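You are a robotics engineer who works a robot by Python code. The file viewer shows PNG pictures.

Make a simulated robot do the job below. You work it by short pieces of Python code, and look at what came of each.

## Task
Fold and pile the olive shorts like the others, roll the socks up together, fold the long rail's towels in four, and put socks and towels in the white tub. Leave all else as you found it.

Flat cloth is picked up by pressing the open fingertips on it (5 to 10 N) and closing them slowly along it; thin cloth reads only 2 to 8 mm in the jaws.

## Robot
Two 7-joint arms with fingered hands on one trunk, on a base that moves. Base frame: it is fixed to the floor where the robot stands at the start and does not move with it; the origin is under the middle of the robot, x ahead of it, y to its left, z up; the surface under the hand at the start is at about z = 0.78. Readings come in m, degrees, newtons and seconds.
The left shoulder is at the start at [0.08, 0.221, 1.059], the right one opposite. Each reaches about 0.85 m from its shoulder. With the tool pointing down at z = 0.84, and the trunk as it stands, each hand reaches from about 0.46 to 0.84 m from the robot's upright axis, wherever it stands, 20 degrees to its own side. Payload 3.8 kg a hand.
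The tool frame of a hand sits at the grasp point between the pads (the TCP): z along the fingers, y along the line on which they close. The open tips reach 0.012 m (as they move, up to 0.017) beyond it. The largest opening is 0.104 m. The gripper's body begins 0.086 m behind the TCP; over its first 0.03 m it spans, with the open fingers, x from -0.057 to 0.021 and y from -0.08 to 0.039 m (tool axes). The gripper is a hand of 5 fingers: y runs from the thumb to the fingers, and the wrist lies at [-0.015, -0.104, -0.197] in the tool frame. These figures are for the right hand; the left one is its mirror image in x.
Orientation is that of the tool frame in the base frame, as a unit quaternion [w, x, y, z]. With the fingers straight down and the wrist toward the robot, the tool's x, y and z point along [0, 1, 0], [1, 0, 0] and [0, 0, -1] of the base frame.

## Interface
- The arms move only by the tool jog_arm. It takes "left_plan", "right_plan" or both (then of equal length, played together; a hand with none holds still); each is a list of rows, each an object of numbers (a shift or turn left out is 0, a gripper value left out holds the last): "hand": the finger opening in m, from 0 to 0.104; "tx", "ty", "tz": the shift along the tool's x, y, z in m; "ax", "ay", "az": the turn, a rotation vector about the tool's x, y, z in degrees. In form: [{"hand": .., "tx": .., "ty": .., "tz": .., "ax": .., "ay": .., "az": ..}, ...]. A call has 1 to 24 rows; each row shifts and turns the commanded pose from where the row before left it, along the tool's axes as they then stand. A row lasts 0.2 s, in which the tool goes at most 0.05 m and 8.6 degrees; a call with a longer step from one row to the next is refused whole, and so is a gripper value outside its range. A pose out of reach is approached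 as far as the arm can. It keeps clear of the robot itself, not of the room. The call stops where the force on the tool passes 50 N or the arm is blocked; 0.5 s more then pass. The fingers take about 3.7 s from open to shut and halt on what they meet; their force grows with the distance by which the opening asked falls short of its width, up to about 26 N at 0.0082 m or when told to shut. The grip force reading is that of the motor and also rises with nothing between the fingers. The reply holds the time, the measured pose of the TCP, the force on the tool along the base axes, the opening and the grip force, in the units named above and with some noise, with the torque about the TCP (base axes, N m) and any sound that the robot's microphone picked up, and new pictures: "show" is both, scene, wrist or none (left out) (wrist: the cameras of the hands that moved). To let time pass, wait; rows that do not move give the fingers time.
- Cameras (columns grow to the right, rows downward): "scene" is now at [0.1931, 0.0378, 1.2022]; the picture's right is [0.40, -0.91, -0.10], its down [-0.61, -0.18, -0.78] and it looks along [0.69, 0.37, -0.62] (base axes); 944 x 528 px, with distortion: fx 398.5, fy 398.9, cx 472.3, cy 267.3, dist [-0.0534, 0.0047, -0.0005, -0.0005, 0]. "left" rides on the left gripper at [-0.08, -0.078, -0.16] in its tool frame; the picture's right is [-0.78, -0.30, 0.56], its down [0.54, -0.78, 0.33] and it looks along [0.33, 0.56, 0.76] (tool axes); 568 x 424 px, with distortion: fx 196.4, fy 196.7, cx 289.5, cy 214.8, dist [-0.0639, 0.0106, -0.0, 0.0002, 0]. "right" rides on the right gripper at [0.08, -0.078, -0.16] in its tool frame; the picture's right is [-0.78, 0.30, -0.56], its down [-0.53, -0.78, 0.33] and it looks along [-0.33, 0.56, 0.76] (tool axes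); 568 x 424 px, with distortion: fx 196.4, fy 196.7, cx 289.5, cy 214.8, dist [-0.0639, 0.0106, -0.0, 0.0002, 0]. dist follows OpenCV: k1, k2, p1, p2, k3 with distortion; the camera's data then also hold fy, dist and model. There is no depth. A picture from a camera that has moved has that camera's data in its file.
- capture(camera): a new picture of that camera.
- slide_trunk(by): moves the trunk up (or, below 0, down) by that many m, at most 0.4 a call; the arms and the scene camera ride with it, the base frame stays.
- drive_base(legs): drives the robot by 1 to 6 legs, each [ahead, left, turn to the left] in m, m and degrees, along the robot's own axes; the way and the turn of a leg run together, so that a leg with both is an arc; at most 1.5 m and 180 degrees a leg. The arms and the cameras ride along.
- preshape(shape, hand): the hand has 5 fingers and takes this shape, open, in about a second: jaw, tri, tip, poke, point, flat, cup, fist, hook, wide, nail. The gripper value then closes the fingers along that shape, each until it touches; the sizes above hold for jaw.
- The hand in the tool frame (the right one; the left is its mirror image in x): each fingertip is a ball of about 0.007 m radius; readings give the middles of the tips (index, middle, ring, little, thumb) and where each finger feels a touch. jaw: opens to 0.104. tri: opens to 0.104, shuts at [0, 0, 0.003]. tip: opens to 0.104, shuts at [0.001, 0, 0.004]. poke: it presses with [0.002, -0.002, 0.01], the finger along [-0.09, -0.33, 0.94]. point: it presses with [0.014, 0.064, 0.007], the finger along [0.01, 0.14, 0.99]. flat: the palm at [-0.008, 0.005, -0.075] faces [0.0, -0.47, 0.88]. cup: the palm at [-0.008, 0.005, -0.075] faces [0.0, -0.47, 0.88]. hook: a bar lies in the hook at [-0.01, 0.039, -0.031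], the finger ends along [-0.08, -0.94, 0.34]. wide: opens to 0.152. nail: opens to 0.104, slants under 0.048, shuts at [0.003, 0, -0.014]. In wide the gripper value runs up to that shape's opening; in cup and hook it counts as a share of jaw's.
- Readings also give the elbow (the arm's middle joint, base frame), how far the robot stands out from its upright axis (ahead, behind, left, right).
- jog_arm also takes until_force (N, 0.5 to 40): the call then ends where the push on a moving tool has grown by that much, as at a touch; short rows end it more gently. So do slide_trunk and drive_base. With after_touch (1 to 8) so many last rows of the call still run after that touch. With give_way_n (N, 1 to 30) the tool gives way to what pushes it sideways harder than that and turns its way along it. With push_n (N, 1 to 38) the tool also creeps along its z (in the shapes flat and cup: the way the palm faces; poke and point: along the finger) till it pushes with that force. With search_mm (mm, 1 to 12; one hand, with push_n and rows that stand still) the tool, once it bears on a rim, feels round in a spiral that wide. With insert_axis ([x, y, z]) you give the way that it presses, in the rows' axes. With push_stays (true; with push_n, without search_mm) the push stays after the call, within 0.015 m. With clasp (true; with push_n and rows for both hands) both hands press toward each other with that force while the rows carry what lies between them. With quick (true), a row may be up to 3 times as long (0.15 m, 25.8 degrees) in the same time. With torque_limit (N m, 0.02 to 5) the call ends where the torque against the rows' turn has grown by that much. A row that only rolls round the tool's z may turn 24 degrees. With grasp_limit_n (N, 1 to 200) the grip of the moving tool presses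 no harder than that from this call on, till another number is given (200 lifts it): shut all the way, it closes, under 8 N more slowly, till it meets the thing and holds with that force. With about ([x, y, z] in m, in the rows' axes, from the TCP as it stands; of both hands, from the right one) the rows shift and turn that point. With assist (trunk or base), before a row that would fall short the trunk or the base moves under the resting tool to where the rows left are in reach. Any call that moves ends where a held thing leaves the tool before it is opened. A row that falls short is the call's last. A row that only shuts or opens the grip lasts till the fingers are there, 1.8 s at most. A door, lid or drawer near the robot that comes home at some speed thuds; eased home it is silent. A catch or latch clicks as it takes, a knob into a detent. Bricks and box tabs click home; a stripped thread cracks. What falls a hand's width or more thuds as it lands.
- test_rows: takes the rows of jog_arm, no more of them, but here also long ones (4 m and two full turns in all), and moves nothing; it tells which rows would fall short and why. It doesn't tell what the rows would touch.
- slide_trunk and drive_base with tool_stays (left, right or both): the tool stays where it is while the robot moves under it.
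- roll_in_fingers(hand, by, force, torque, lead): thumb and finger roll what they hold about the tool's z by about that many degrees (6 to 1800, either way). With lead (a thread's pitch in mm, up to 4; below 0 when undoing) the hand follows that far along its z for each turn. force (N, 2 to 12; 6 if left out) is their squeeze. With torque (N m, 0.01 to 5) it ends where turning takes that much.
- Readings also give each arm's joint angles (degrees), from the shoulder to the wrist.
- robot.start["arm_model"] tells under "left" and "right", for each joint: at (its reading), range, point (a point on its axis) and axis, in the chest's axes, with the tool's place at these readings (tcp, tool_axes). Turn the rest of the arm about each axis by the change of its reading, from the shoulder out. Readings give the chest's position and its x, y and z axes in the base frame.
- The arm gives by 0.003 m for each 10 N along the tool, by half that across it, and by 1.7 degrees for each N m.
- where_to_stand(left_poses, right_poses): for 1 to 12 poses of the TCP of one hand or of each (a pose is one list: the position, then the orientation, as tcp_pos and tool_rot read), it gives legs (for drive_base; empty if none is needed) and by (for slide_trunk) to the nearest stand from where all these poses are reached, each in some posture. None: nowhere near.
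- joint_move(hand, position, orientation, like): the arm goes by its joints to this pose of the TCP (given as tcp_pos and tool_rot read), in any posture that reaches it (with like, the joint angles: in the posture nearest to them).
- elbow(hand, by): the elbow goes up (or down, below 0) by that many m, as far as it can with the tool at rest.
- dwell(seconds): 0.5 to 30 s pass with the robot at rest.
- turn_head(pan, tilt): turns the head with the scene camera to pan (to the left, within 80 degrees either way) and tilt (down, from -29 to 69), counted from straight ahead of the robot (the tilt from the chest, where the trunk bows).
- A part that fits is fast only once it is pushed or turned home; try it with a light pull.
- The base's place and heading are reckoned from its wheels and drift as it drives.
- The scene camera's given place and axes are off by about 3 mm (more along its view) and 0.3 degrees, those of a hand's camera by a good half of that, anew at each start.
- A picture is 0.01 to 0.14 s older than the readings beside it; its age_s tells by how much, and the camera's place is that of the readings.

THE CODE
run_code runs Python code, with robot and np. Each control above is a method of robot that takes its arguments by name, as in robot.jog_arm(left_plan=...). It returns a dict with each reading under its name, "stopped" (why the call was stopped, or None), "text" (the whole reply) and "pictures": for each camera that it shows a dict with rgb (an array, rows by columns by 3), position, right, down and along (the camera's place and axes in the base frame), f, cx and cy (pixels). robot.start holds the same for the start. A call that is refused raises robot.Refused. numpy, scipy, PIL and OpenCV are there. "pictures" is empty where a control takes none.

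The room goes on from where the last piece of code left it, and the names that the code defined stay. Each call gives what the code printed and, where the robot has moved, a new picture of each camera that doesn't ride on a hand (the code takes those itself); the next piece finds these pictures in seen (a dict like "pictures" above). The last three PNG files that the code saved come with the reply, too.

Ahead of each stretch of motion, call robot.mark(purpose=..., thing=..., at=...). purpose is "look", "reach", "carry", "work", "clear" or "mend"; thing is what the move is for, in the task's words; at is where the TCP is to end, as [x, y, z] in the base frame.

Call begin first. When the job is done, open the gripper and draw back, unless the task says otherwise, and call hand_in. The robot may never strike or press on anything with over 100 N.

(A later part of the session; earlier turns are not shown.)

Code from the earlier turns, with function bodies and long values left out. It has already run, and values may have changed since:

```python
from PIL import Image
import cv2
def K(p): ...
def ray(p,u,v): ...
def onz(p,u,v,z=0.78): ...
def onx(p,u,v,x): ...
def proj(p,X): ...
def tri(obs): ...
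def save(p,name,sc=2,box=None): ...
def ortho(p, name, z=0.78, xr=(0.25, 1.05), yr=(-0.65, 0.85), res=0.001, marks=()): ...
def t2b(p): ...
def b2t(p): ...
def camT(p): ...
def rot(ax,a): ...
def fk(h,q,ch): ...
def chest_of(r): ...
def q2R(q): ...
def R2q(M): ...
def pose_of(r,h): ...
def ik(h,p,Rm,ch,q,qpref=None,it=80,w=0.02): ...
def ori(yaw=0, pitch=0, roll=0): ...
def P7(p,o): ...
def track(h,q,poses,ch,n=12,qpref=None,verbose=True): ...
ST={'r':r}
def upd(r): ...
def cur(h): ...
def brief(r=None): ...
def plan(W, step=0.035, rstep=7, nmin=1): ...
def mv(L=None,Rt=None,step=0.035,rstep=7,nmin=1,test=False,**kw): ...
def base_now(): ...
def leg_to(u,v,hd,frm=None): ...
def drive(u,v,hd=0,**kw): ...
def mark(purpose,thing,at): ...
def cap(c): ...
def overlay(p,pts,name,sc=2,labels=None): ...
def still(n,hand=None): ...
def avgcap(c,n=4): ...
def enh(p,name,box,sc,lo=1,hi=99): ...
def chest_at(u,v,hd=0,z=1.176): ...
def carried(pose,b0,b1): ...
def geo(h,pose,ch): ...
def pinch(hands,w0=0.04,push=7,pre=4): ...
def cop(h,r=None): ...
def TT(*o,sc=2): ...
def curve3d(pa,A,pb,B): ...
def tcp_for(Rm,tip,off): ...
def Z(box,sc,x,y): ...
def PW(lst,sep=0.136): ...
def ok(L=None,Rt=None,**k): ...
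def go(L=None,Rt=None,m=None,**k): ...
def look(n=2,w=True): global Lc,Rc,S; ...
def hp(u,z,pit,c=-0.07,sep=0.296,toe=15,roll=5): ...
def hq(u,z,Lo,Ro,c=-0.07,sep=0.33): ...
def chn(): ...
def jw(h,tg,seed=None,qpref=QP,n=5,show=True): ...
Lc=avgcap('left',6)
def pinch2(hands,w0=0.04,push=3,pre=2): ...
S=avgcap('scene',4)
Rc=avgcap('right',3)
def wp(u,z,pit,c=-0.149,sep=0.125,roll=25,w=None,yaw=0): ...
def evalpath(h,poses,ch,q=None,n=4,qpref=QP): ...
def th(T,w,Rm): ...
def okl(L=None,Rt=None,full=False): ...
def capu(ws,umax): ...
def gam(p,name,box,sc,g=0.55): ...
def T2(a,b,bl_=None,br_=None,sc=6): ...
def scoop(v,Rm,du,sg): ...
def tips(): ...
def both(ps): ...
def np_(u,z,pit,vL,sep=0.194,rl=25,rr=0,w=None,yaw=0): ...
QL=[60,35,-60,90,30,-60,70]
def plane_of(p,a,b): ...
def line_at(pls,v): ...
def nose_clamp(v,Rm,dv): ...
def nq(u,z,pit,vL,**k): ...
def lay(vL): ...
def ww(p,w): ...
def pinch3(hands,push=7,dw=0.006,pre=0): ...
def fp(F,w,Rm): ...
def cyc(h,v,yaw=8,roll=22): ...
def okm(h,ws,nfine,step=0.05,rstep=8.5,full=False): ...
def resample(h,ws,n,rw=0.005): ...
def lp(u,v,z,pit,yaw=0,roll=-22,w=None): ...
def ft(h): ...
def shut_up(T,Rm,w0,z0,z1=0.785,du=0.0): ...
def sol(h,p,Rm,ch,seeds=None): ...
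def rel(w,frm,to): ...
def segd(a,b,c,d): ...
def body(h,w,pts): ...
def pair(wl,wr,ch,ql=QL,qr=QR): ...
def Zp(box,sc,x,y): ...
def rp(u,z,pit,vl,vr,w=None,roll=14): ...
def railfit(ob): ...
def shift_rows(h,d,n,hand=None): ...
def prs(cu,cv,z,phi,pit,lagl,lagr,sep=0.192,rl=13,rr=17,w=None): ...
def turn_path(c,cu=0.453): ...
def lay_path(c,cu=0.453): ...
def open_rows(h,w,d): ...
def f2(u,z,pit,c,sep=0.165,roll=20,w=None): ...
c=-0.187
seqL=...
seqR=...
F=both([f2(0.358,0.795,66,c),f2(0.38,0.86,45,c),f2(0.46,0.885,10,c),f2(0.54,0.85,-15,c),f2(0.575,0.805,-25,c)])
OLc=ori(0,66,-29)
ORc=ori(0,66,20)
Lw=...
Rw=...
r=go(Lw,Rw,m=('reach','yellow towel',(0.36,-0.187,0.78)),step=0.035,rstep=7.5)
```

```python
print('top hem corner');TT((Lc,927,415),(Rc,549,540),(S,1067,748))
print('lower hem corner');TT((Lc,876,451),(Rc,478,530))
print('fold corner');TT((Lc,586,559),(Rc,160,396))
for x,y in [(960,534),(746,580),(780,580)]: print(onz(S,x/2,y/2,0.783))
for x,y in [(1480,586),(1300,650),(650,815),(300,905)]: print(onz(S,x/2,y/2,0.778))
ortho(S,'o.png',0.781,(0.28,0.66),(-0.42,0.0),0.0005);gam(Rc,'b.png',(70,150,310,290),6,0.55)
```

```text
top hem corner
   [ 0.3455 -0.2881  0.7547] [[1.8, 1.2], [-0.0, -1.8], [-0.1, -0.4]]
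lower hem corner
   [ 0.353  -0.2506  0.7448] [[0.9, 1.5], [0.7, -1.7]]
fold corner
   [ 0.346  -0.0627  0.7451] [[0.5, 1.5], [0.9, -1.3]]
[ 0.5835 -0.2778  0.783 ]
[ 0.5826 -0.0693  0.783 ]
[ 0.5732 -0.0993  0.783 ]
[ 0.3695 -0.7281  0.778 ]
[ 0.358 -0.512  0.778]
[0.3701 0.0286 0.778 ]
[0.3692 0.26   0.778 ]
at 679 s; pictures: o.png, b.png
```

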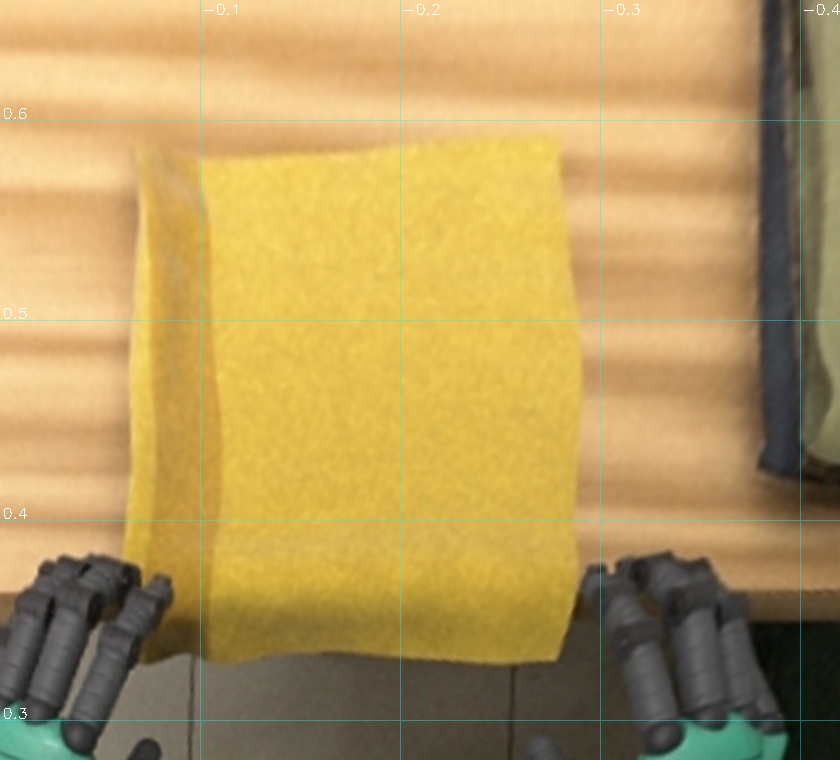

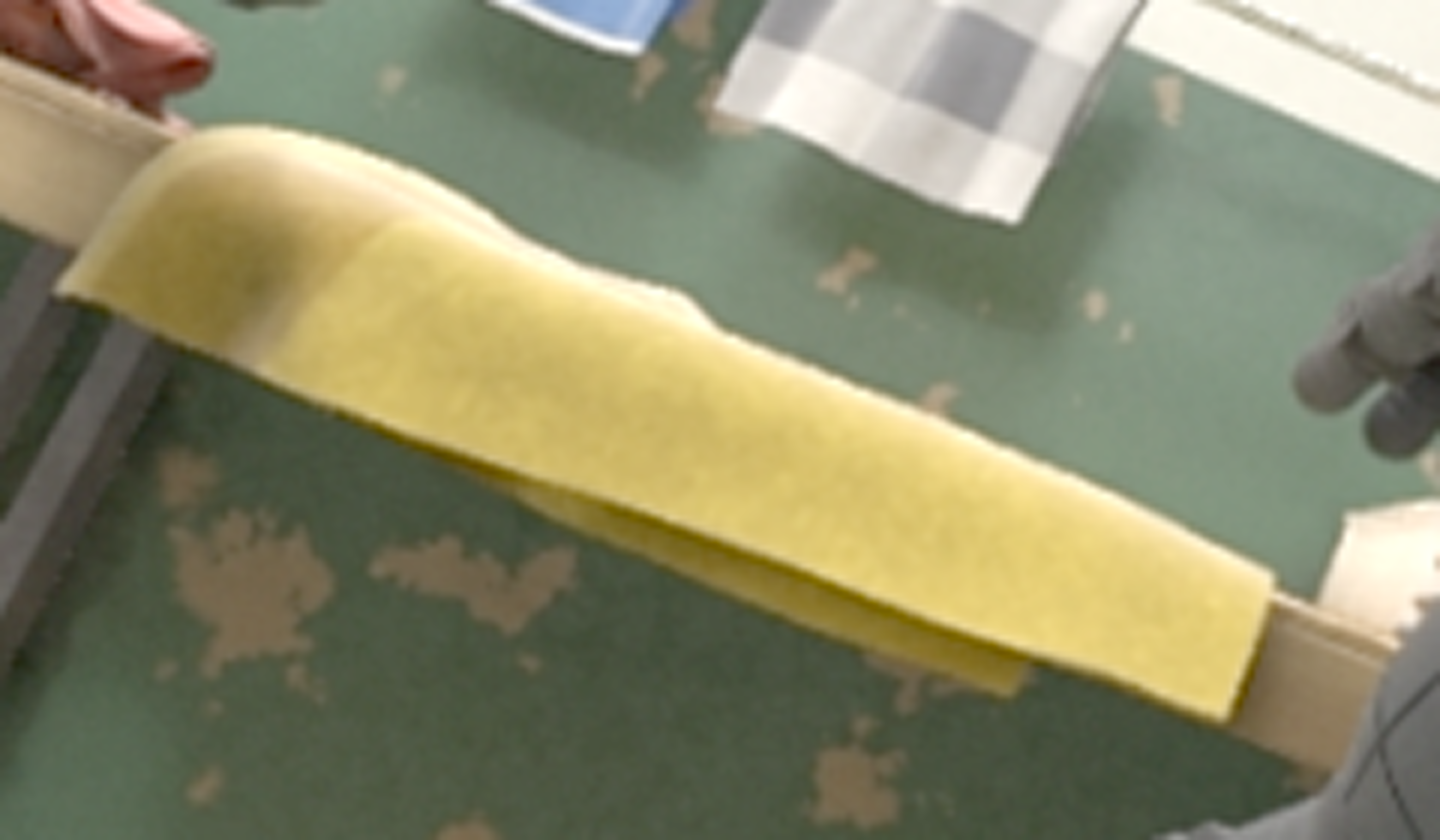

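```python
Sx=avgcap('scene',24)
raw=ortho(Sx,None,0.783,(0.30,0.62),(-0.33,-0.03),0.0004).astype(np.float32)
g=raw[...,0]*0.5+raw[...,1]*0.5
g=cv2.GaussianBlur(g,(0,0),sigmaX=3,sigmaY=12)
m=g[200:600,250:580];lo,hi=np.percentile(m,1)-4,np.percentile(m,99)+4
Image.fromarray(np.clip((g-lo)/(hi-lo)*255,0,255).astype(np.uint8)).save('o.png')
gam(Sx,'c.png',(360,250,550,420),6,0.9)
```

```text
at 679 s; pictures: o.png, c.png
```

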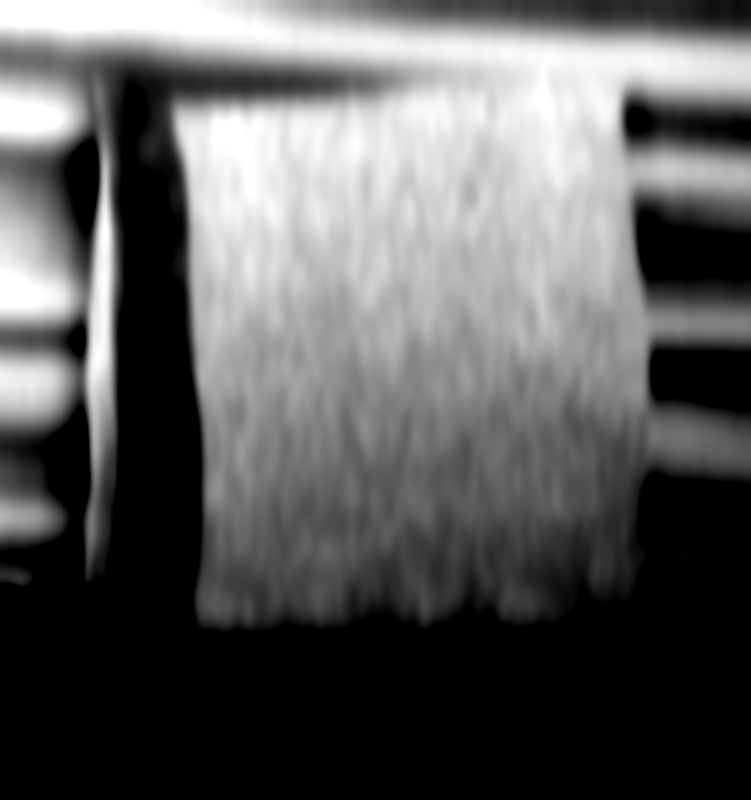

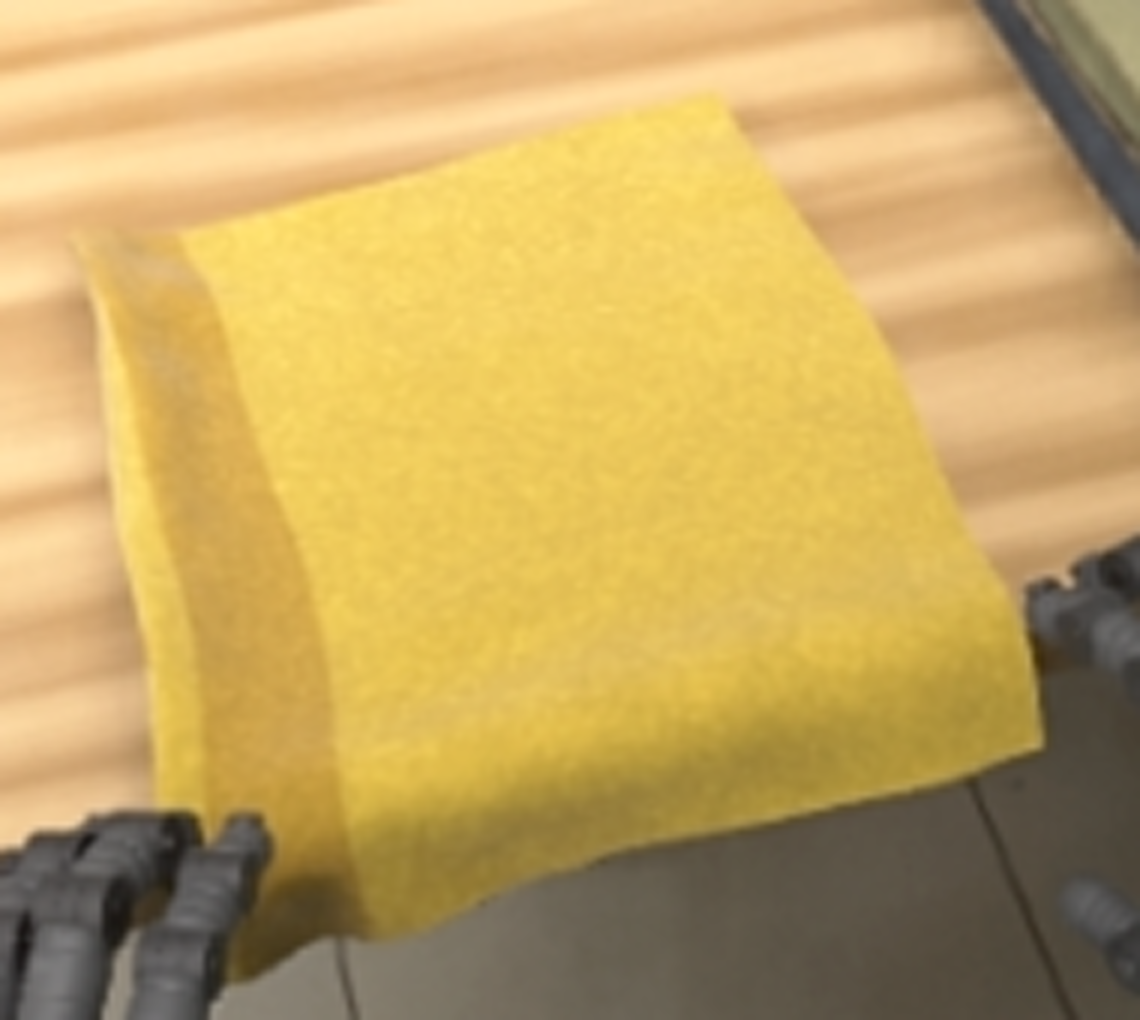

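```python
def side_clamp(v,Rm,dv,E=0.368,z0=0.733):
    a=[th((E-0.04,v+dv*0.55,z0-0.002),0.074,Rm),th((E-0.018,v+dv*0.2,z0-0.002),0.070,Rm),th((E+0.002,v,z0),0.066,Rm)]
    ws=np.linspace(0.066,0,14)[1:]
    W=[0,0.02,0.04,0.056,0.066];Zs=[0.786,0.775,0.76,0.744,z0];Us=[E-0.011,E-0.011,E-0.011,E-0.008,E+0.002]
    b=[th((np.interp(w,W,Us),v,np.interp(w,W,Zs)),w,Rm) for w in ws]
    return a,b+[b[-1]]*4
OLc=ori(0,66,-27);ORc=ori(0,66,22)
aL,bL=side_clamp(-0.092,OLc,0.02);aR,bR=side_clamp(-0.234,ORc,-0.04)
r=go(aL,aR,m=('reach','yellow towel',(0.357,-0.163,0.793)),step=0.016)
if r:
    r=go(bL,bR,grasp_limit_n=20);print(r['stopped']);tips();look(3)
```

```text
left [ 0.3845 -0.0906  0.7712] z [ 0.81 -0.46 -0.36] y [0.41 0.   0.91] F [ 0.5795  1.2784 -0.5   ] w 0.0672 g 0.0 q [-9, 8, -24, 90, 29, 38, -17] elb [-0.05  0.2   0.88]
right [ 0.3839 -0.235   0.771 ] z [ 0.85  0.38 -0.38] y [0.41 0.01 0.91] F [-0.3199  0.8647 -1.6   ] w 0.0661 g 0.1 q [53, 40, -106, 81, -96, -64, 167] elb [ 0.01 -0.47  0.99]
t 680.5 base [-0.1016 -0.0398] -14.9 chest z 1.168
left [ 0.3559 -0.0918  0.7948] z [ 0.81 -0.46 -0.36] y [0.41 0.   0.91] F [-2.0839  0.1311 -0.9   ] w 0.0 g 20.0 q [-16, 8, -23, 98, 29, 35, -20] elb [-0.08  0.21  0.88]
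right [ 0.3574 -0.2356  0.795 ] z [ 0.85  0.38 -0.37] y [ 0.41 -0.    0.91] F [-0.2017  0.6077 -1.4   ] w 0.002 g 19.9 q [53, 46, -106, 91, -95, -64, 162] elb [-0.01 -0.49  1.  ]
t 684.4 base [-0.1017 -0.0399] -14.9 chest z 1.168
  | left_touch: [-, -, -, -, [0.0063, -0.0125, 0.0124]]
None
left_fingertips: [[-0.0035, 0.003, 0.0045], [0.0112, 0.0016, 0.0041], [0.0283, 0.0005, 0.0002], [0.0428, 0.0025, -0.0115], [0.0008, -0.0106, 0.0035]]
left_touch: [-, -, -, -, [0.0063, -0.0125, 0.0124]]
right_fingertips: [[0.0054, 0.007, 0.0033], [-0.0117, 0.0075, 0.0038], [-0.0273, 0.0011, 0.0005], [-0.0419, 0.0038, -0.0123], [0.0014, -0.0054, 0.0015]]
at 686 s; pictures: scene, s.png, l.png, r.png
```

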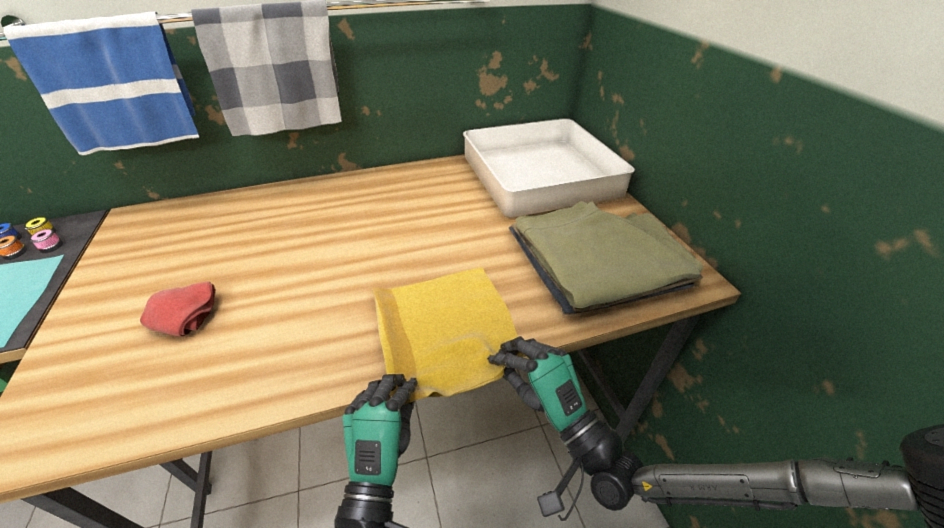

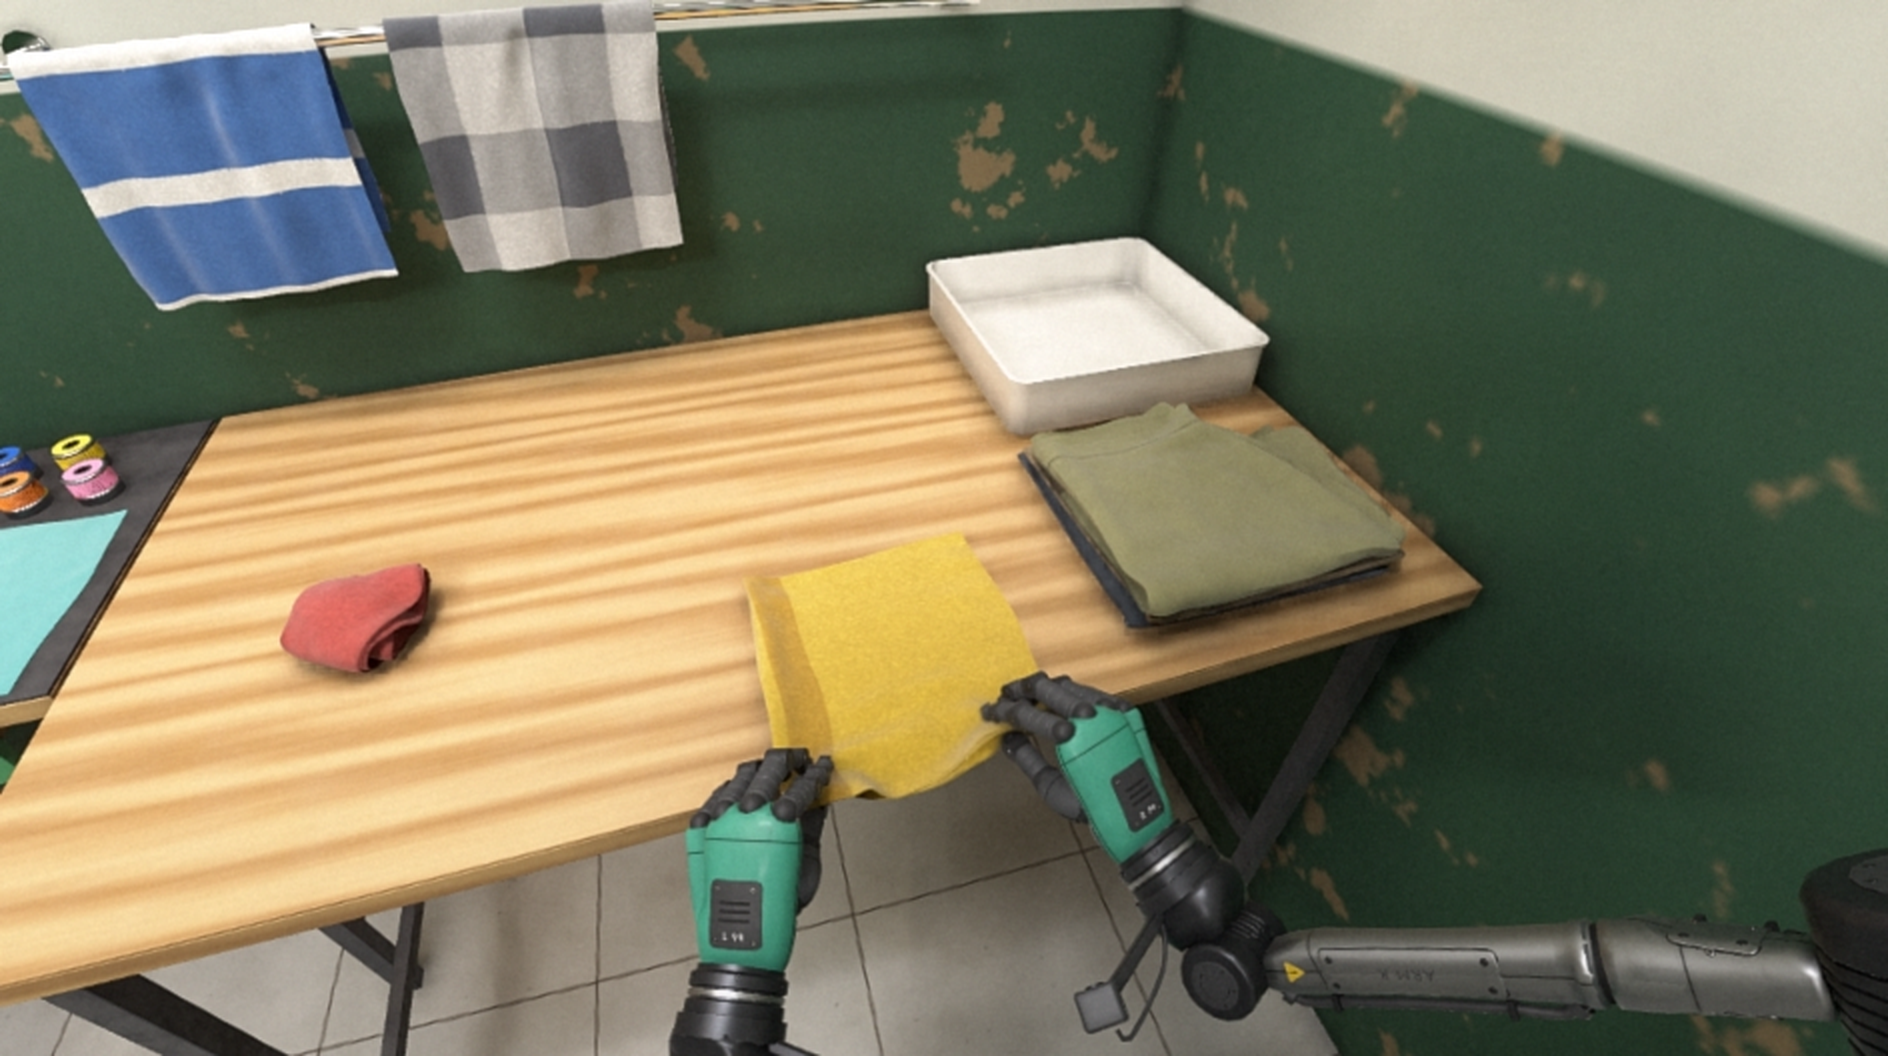

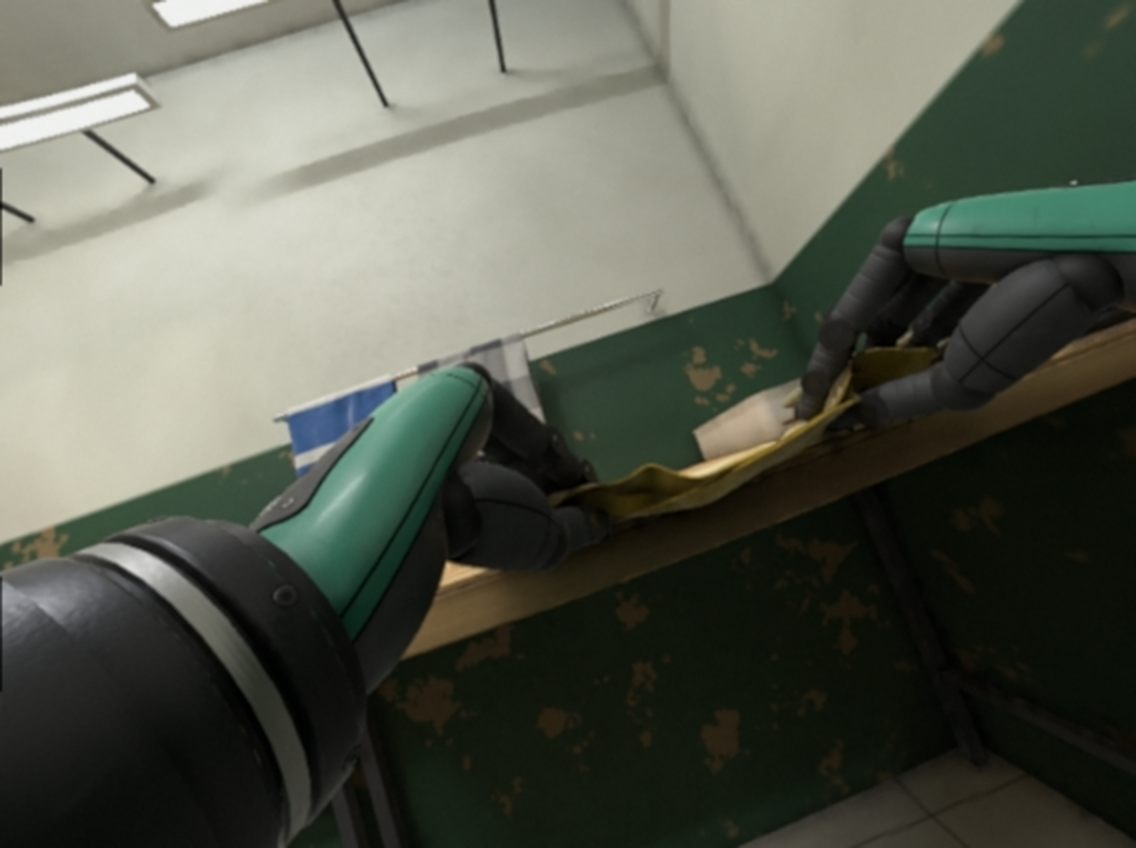

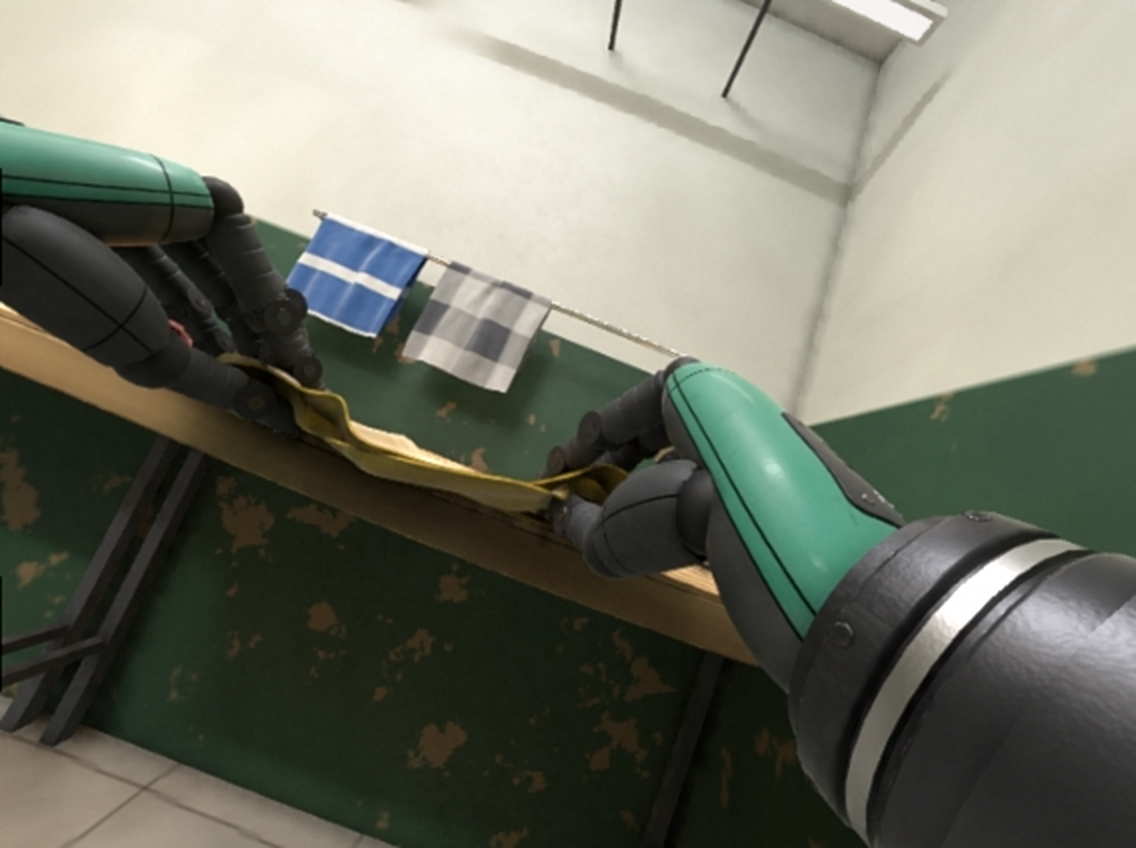

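```python
look(6);gam(Lc,'a.png',(370,150,500,240),10,0.45);gam(Rc,'b.png',(90,150,340,280),6,0.45)
```

```text
at 690 s; pictures: r.png, a.png, b.png
```

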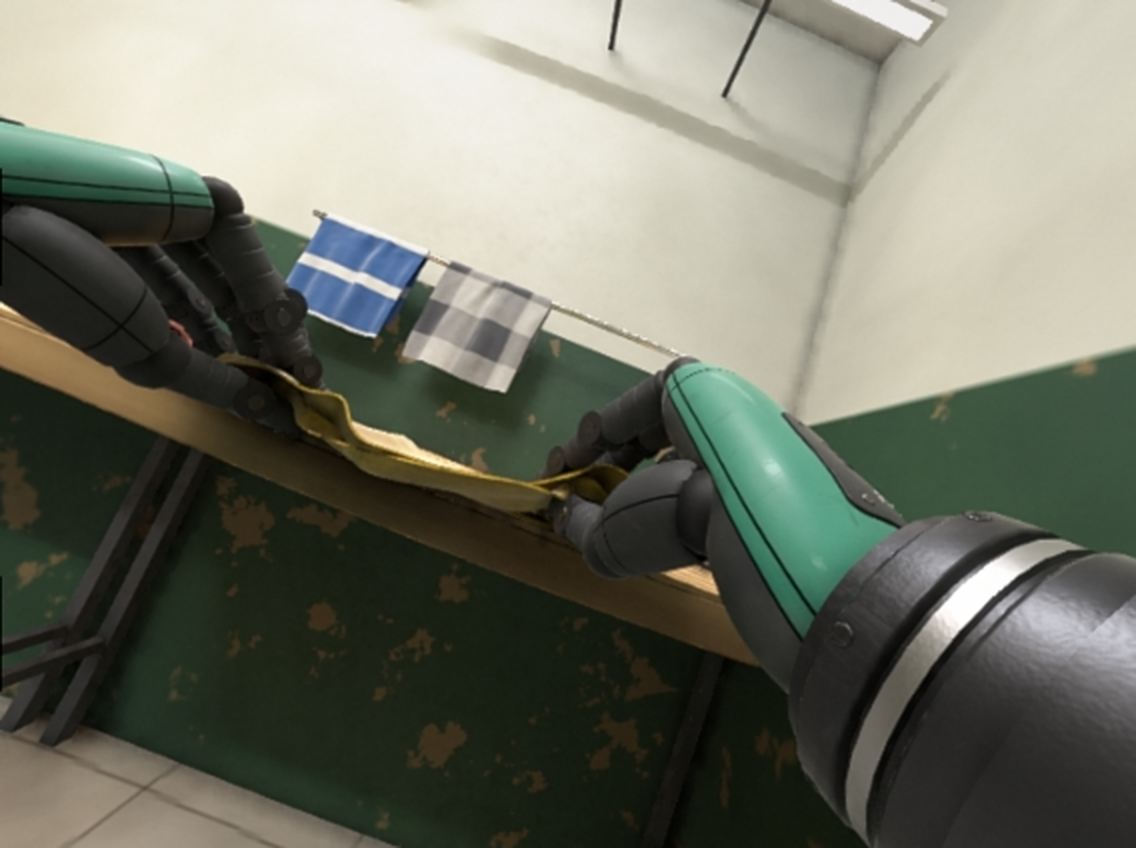

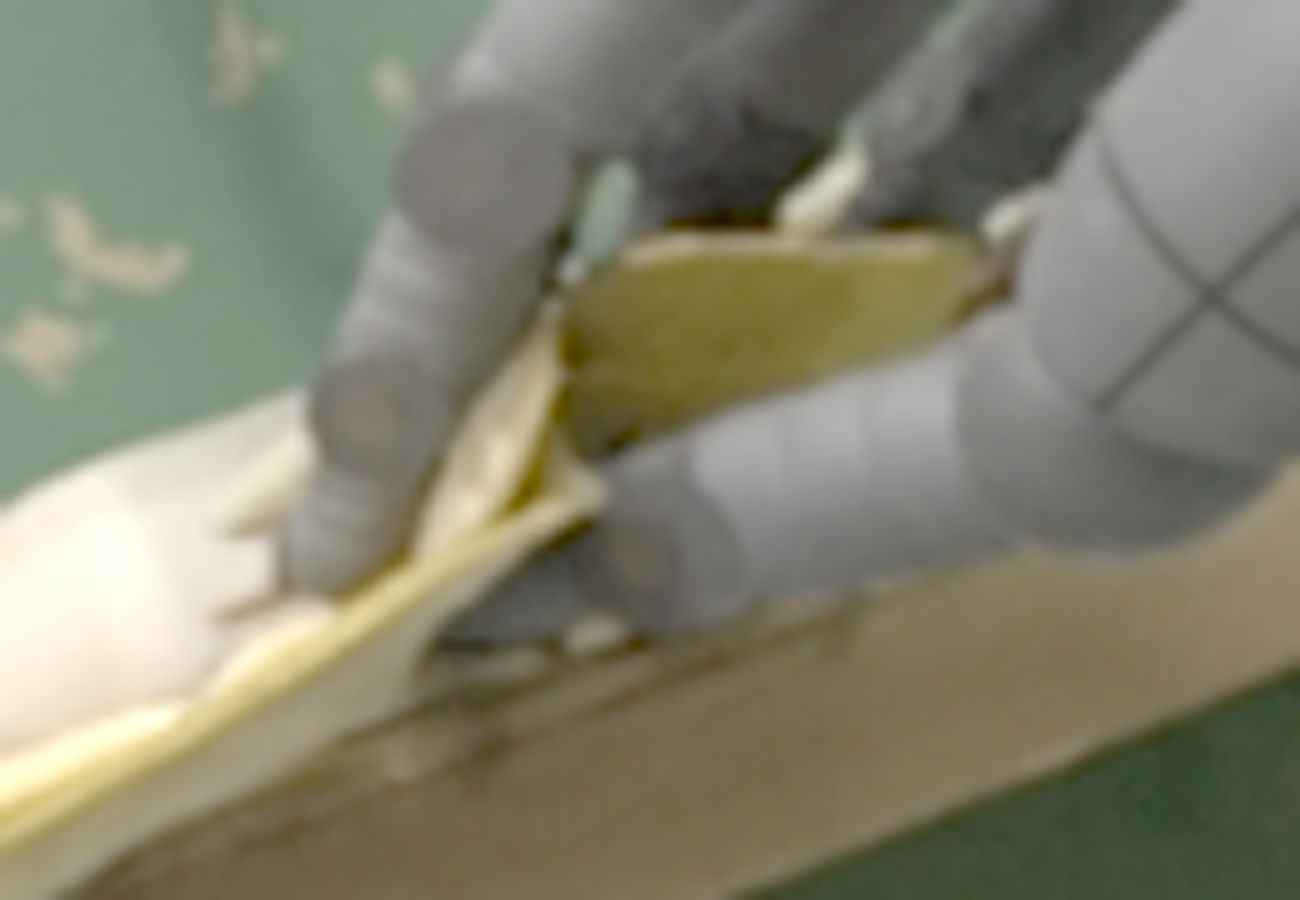

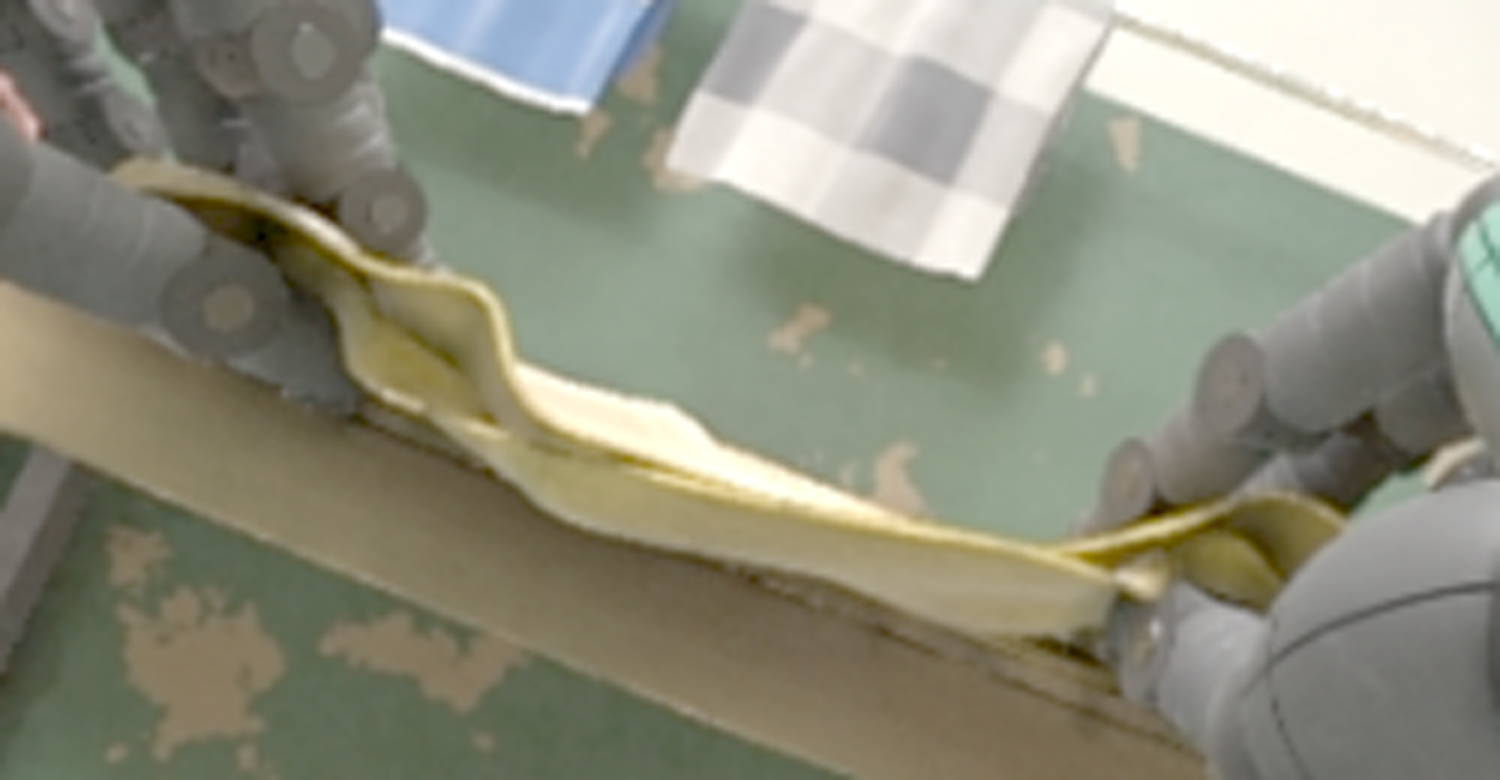

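```python
def f2(u,z,pit,vl,vr,rl=25,rr=22,w=None): return lp(u,vl,z,pit,0,-rl,w),lp(u,vr,z,pit,0,rr,w)
vl,vr=-0.091,-0.237
A=both([f2(0.358,0.808,60,vl,vr),f2(0.375,0.832,44,vl,vr),f2(0.41,0.858,24,vl,vr),f2(0.455,0.870,5,vl,vr)])
r=go(*A,m=('work','yellow towel',(0.558,-0.164,0.805)),step=0.018,rstep=6.5)
if r:
    print(r['stopped'])
    r=drive(-0.02,-0.07,-6,tool_stays='both');brief();print(r['stopped']);look(3);tips()
```

```text
NOT RUN: left hand would fall short: row 9, 10, 11 (row 9: joint 5 at its end (1 is at the shoulder); short by 0.016 m and 6.0 degrees; another posture of the arm reaches the last pose; with assist the robot looks for a place from which the rows are in reach)
at 690 s; pictures: scene
```

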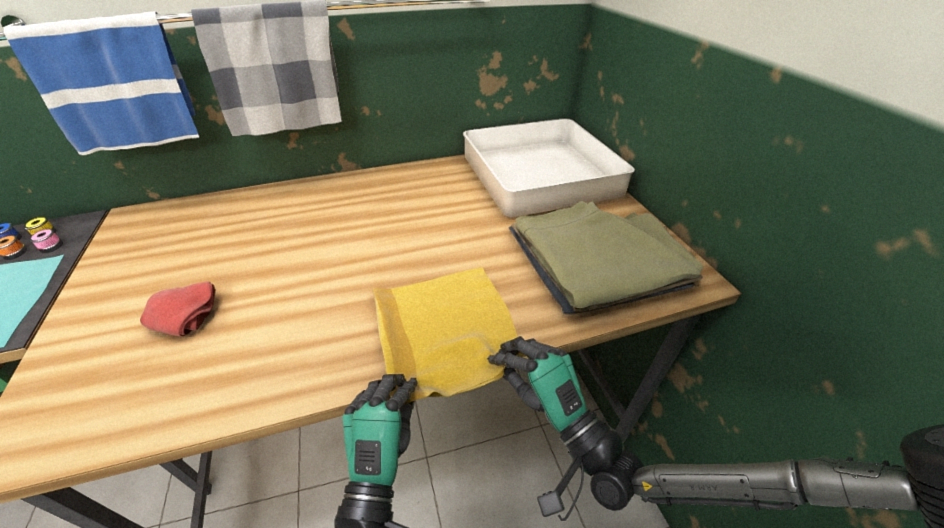

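```python
def arc1(rl,rr=22,vl=vl,vr=vr):
    return both([f2(0.358,0.808,60,vl,vr,rl[0],rr),f2(0.375,0.832,44,vl,vr,rl[1],rr),f2(0.41,0.858,24,vl,vr,rl[2],rr),f2(0.455,0.870,5,vl,vr,rl[3],rr)])
for rl in [(24,18,18,22),(22,13,15,22),(20,10,12,20),(29,33,33,28)]:
    A=arc1(rl)
    for st,rs in ((0.018,6.5),(0.03,8.5)):
        print(rl,rs,ok(*A,step=st,rstep=rs)[:110])
    print(evalpath('left',A[0],chn(),q=np.array(ST['r']['left_joint angles'],float),qpref=ST['r']['left_joint angles'])[4])
```

```text
(24, 18, 18, 22) 6.5 left hand would fall short: row 11, 12 (row 11: the arm would meet the robot's body; short by 0.014 m and 6.0 
(24, 18, 18, 22) 8.5 left hand would fall short: row 9, 10 (row 9: the arm would meet the robot's body; short by 0.014 m and 6.0 de
[[-20, 1, -20, 106, 31, 24, -27], [-24, -21, -13, 119, -34, -7, 22], [-8, -21, -12, 123, -20, -47, 14], [15, -21, -1, 113, -10, -75, 15]]
(22, 13, 15, 22) 6.5 left hand would fall short: row 12, 13 (row 12: the arm would meet the robot's body; short by 0.012 m and 5.0 
(22, 13, 15, 22) 8.5 left hand would fall short: row 9, 10 (row 9: the arm would meet the robot's body; short by 0.012 m and 5.0 de
[[-21, -1, -19, 106, 30, 24, -29], [-21, -12, -20, 118, 109, 19, -118], [5, 12, -28, 123, 155, 62, -128], [15, -21, -5, 113, 162, 77, -160]]
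(20, 10, 12, 20) 6.5 left hand would fall short: row 12, 13 (row 12: the arm would meet the robot's body; short by 0.004 m and 2.0 
(20, 10, 12, 20) 8.5 left hand would fall short: row 11 (row 11: the arm would meet the robot's body; short by 0.015 m and 6.0 degr
[[-21, -3, -19, 106, 30, 25, -31], [-22, -17, -19, 118, 103, 19, -118], [4, 6, -27, 122, 152, 63, -134], [16, -21, -5, 113, 162, 77, -162]]
(29, 33, 33, 28) 6.5 left hand would fall short: row 9, 10, 11, 12 (row 9: joint 5 at its end (1 is at the shoulder); short by 0.01
(29, 33, 33, 28) 8.5 left hand would fall short: row 7, 8, 9 (row 7: joint 5 at its end (1 is at the shoulder); short by 0.015 m an
[[-18, 7, -21, 106, 32, 25, -21], [-21, -7, -10, 118, 34, -7, -22], [-9, -21, -3, 123, 9, -44, 1], [14, -20, 1, 114, -3, -73, 15]]
at 690 s; pictures: scene
```

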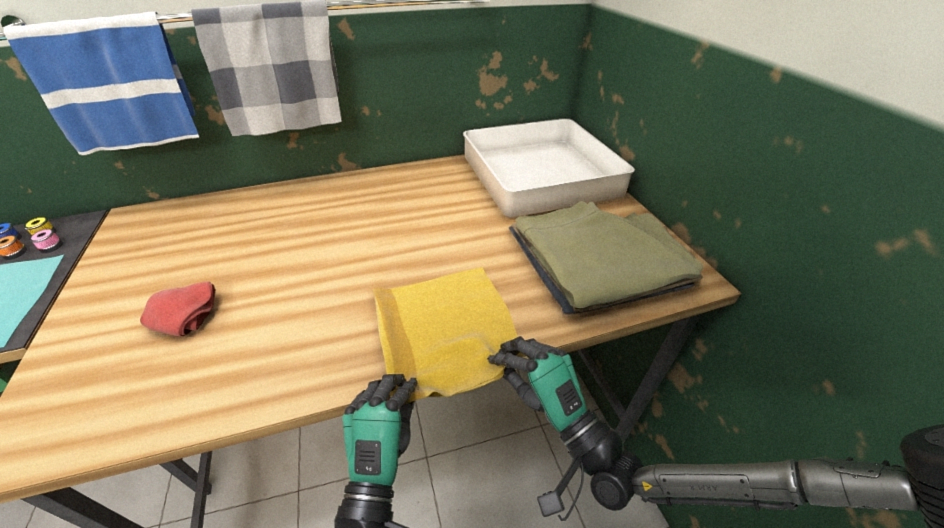

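```python
mark('work','yellow towel',(0.558,-0.164,0.805))
r=upd(robot.elbow(hand='left',by=0.045));brief()
for rl in [(26,25,25,25),(24,18,18,22),(29,33,33,28),(22,13,15,22)]:
    A=arc1(rl)
    for st,rs in ((0.018,6.5),):
        print(rl,rs,ok(*A,step=st,rstep=rs)[:110])
```

```text
left [ 0.3558 -0.0902  0.7941] z [ 0.81 -0.45 -0.36] y [ 0.41 -0.    0.91] F [-2.188  -0.1502 -0.2   ] w 0.0 g 20.2 q [23, 38, -78, 98, 89, 71, -46] elb [0.11 0.3  0.93]
right [ 0.3574 -0.236   0.7951] z [ 0.85  0.38 -0.37] y [ 0.41 -0.    0.91] F [ 0.2429  0.6565 -1.4   ] w 0.0003 g 20.1 q [53, 46, -106, 91, -95, -64, 162] elb [-0.01 -0.49  1.  ]
t 691.6 base [-0.1017 -0.0399] -14.9 chest z 1.1682
  | left_touch: [-, -, -, -, [0.0065, -0.0124, 0.0119]]
(26, 25, 25, 25) 6.5 left hand would fall short: row 9, 10, 11 (row 9: joint 5 at its end (1 is at the shoulder); short by 0.015 m 
(24, 18, 18, 22) 6.5 left hand would fall short: row 10, 11, 12 (row 10: the arm would meet the robot's body; short by 0.004 m and 
(29, 33, 33, 28) 6.5 left hand would fall short: row 9, 10, 11, 12 (row 9: joint 5 at its end (1 is at the shoulder); short by 0.01
(22, 13, 15, 22) 6.5 left hand would fall short: row 11, 12, 13 (row 11: the arm would meet the robot's body; short by 0.004 m and
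at 692 s; pictures: scene
```

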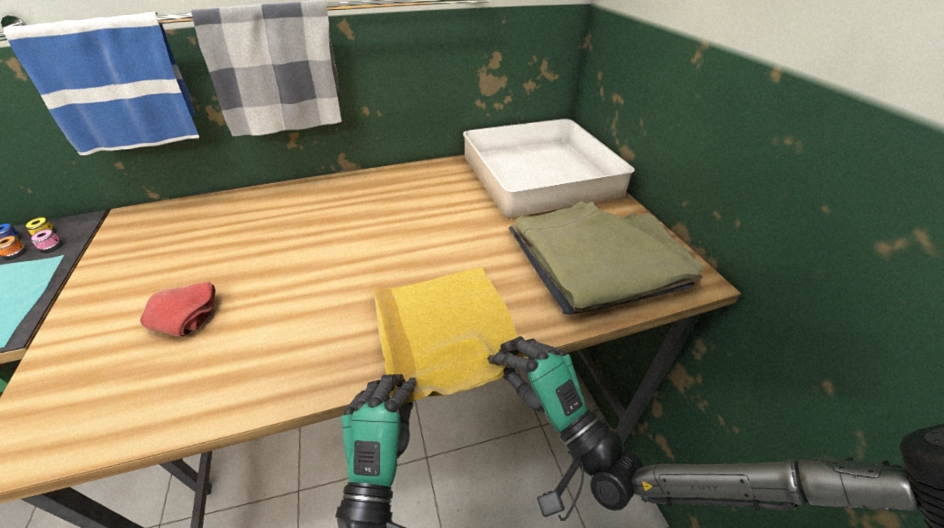

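```python
def arc2(yl,rl,n0=0):
    P=[(0.358,0.806,64),(0.362,0.818,54),(0.375,0.832,44),(0.392,0.846,34),(0.41,0.858,22),(0.455,0.870,5)]
    L=[lp(u,vl,z,p,y,-r_) for (u,z,p),y,r_ in zip(P,yl,rl)];Rr=[lp(u,vr,z,p,0,22) for (u,z,p) in P]
    return L,Rr
for yl,rl in [((-5,-12,-15,-12,-8,0),(28,30,30,30,28,25)),((-8,-18,-22,-18,-10,0),(28,30,32,30,28,25)),((0,0,0,0,0,0),(33,42,45,42,36,28)),((-8,-20,-30,-25,-12,0),(30,33,35,33,30,25)),((-4,-8,-10,-8,-4,0),(27,27,27,27,26,25))]:
    A=arc2(yl,rl)
    for st,rs in ((0.018,6.5),(0.012,4.5)):
        print(yl,rl,rs,len(plan({'left':A[0],'right':A[1]},st,rs)['left']),ok(*A,step=st,rstep=rs)[:100])
```

```text
(-5, -12, -15, -12, -8, 0) (28, 30, 30, 30, 28, 25) 6.5 14 every row is in reach
(-5, -12, -15, -12, -8, 0) (28, 30, 30, 30, 28, 25) 4.5 19 every row is in reach
(-8, -18, -22, -18, -10, 0) (28, 30, 32, 30, 28, 25) 6.5 16 every row is in reach
(-8, -18, -22, -18, -10, 0) (28, 30, 32, 30, 28, 25) 4.5 22 every row is in reach
(0, 0, 0, 0, 0, 0) (33, 42, 45, 42, 36, 28) 6.5 14 every row is in reach
(0, 0, 0, 0, 0, 0) (33, 42, 45, 42, 36, 28) 4.5 19 every row is in reach
(-8, -20, -30, -25, -12, 0) (30, 33, 35, 33, 30, 25) 6.5 17 every row is in reach
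(-8, -20, -30, -25, -12, 0) (30, 33, 35, 33, 30, 25) 4.5 24 every row is in reach
(-4, -8, -10, -8, -4, 0) (27, 27, 27, 27, 26, 25) 6.5 12 left hand would fall short: row 9, 10, 11, 12 (row 9: joint 5 at its end (1 is at the shoulder); sho
(-4, -8, -10, -8, -4, 0) (27, 27, 27, 27, 26, 25) 4.5 18 left hand would fall short: row 14, 15, 16, 17, 18 (row 14: joint 5 at its end (1 is at the shoulder
at 692 s; pictures: scene
```

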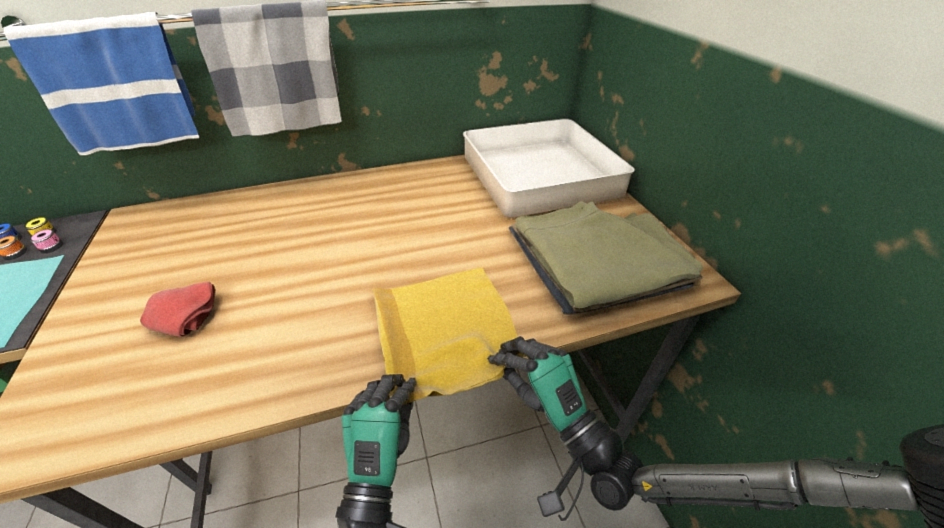

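```python
A=arc2((-8,-16,-20,-16,-9,0),(28,31,32,31,28,25))
r=go(*A,m=('work','yellow towel',(0.558,-0.164,0.805)),step=0.018,rstep=6.5)
if r:
    print(r['stopped'])
    if not r['stopped']:
        r=drive(-0.02,-0.07,-6,tool_stays='both');brief();print(r['stopped'])
    look(3);tips()
```

```text
left [ 0.4563 -0.0914  0.8698] z [ 0.08 -0.42 -0.9 ] y [ 1.   -0.    0.09] F [ 0.7259 -0.0553 -0.3   ] w 0.0 g 9.2 q [21, 13, -19, 113, 8, -74, 46] elb [0.11 0.19 0.89]
right [ 0.4551 -0.2369  0.8696] z [ 0.08  0.38 -0.92] y [ 1.   -0.01  0.09] F [ 0.4548  0.3649 -0.9   ] w 0.0003 g 19.9 q [120, 26, -144, 93, 42, -7, 110] elb [ 0.11 -0.44  1.25]
t 697.1 base [-0.1016 -0.0398] -14.9 chest z 1.1677
None
left [ 0.4572 -0.0914  0.8698] z [ 0.08 -0.42 -0.9 ] y [1.   0.01 0.09] F [ 0.7259 -0.0553  0.    ] w 0.0 g 8.9 q [13, 12, -26, 124, 6, -76, 46] elb [0.11 0.19 0.88]
right [ 0.4563 -0.2364  0.8696] z [ 0.08  0.37 -0.93] y [1.   0.   0.09] F [ 0.0797  0.5036 -0.1   ] w 0.0003 g 19.9 q [122, 53, -141, 121, 27, -27, 111] elb [ 0.16 -0.53  1.22]
t 699.9 base [-0.019  -0.0681] -5.6 chest z 1.1679
None
left_fingertips: [[-0.007, 0.0049, 0.0053], [0.0111, 0.0039, 0.0053], [0.0283, 0.0005, 0.0002], [0.0428, 0.0025, -0.0115], [-0.0002, -0.0091, 0.0035]]
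right_fingertips: [[0.011, 0.0036, 0.0032], [-0.011, 0.0065, 0.0043], [-0.0283, 0.0002, 0.0], [-0.0418, 0.0022, -0.0116], [0.0013, -0.003, -0.0003]]
at 700 s; pictures: scene, s.png, l.png, r.png
```

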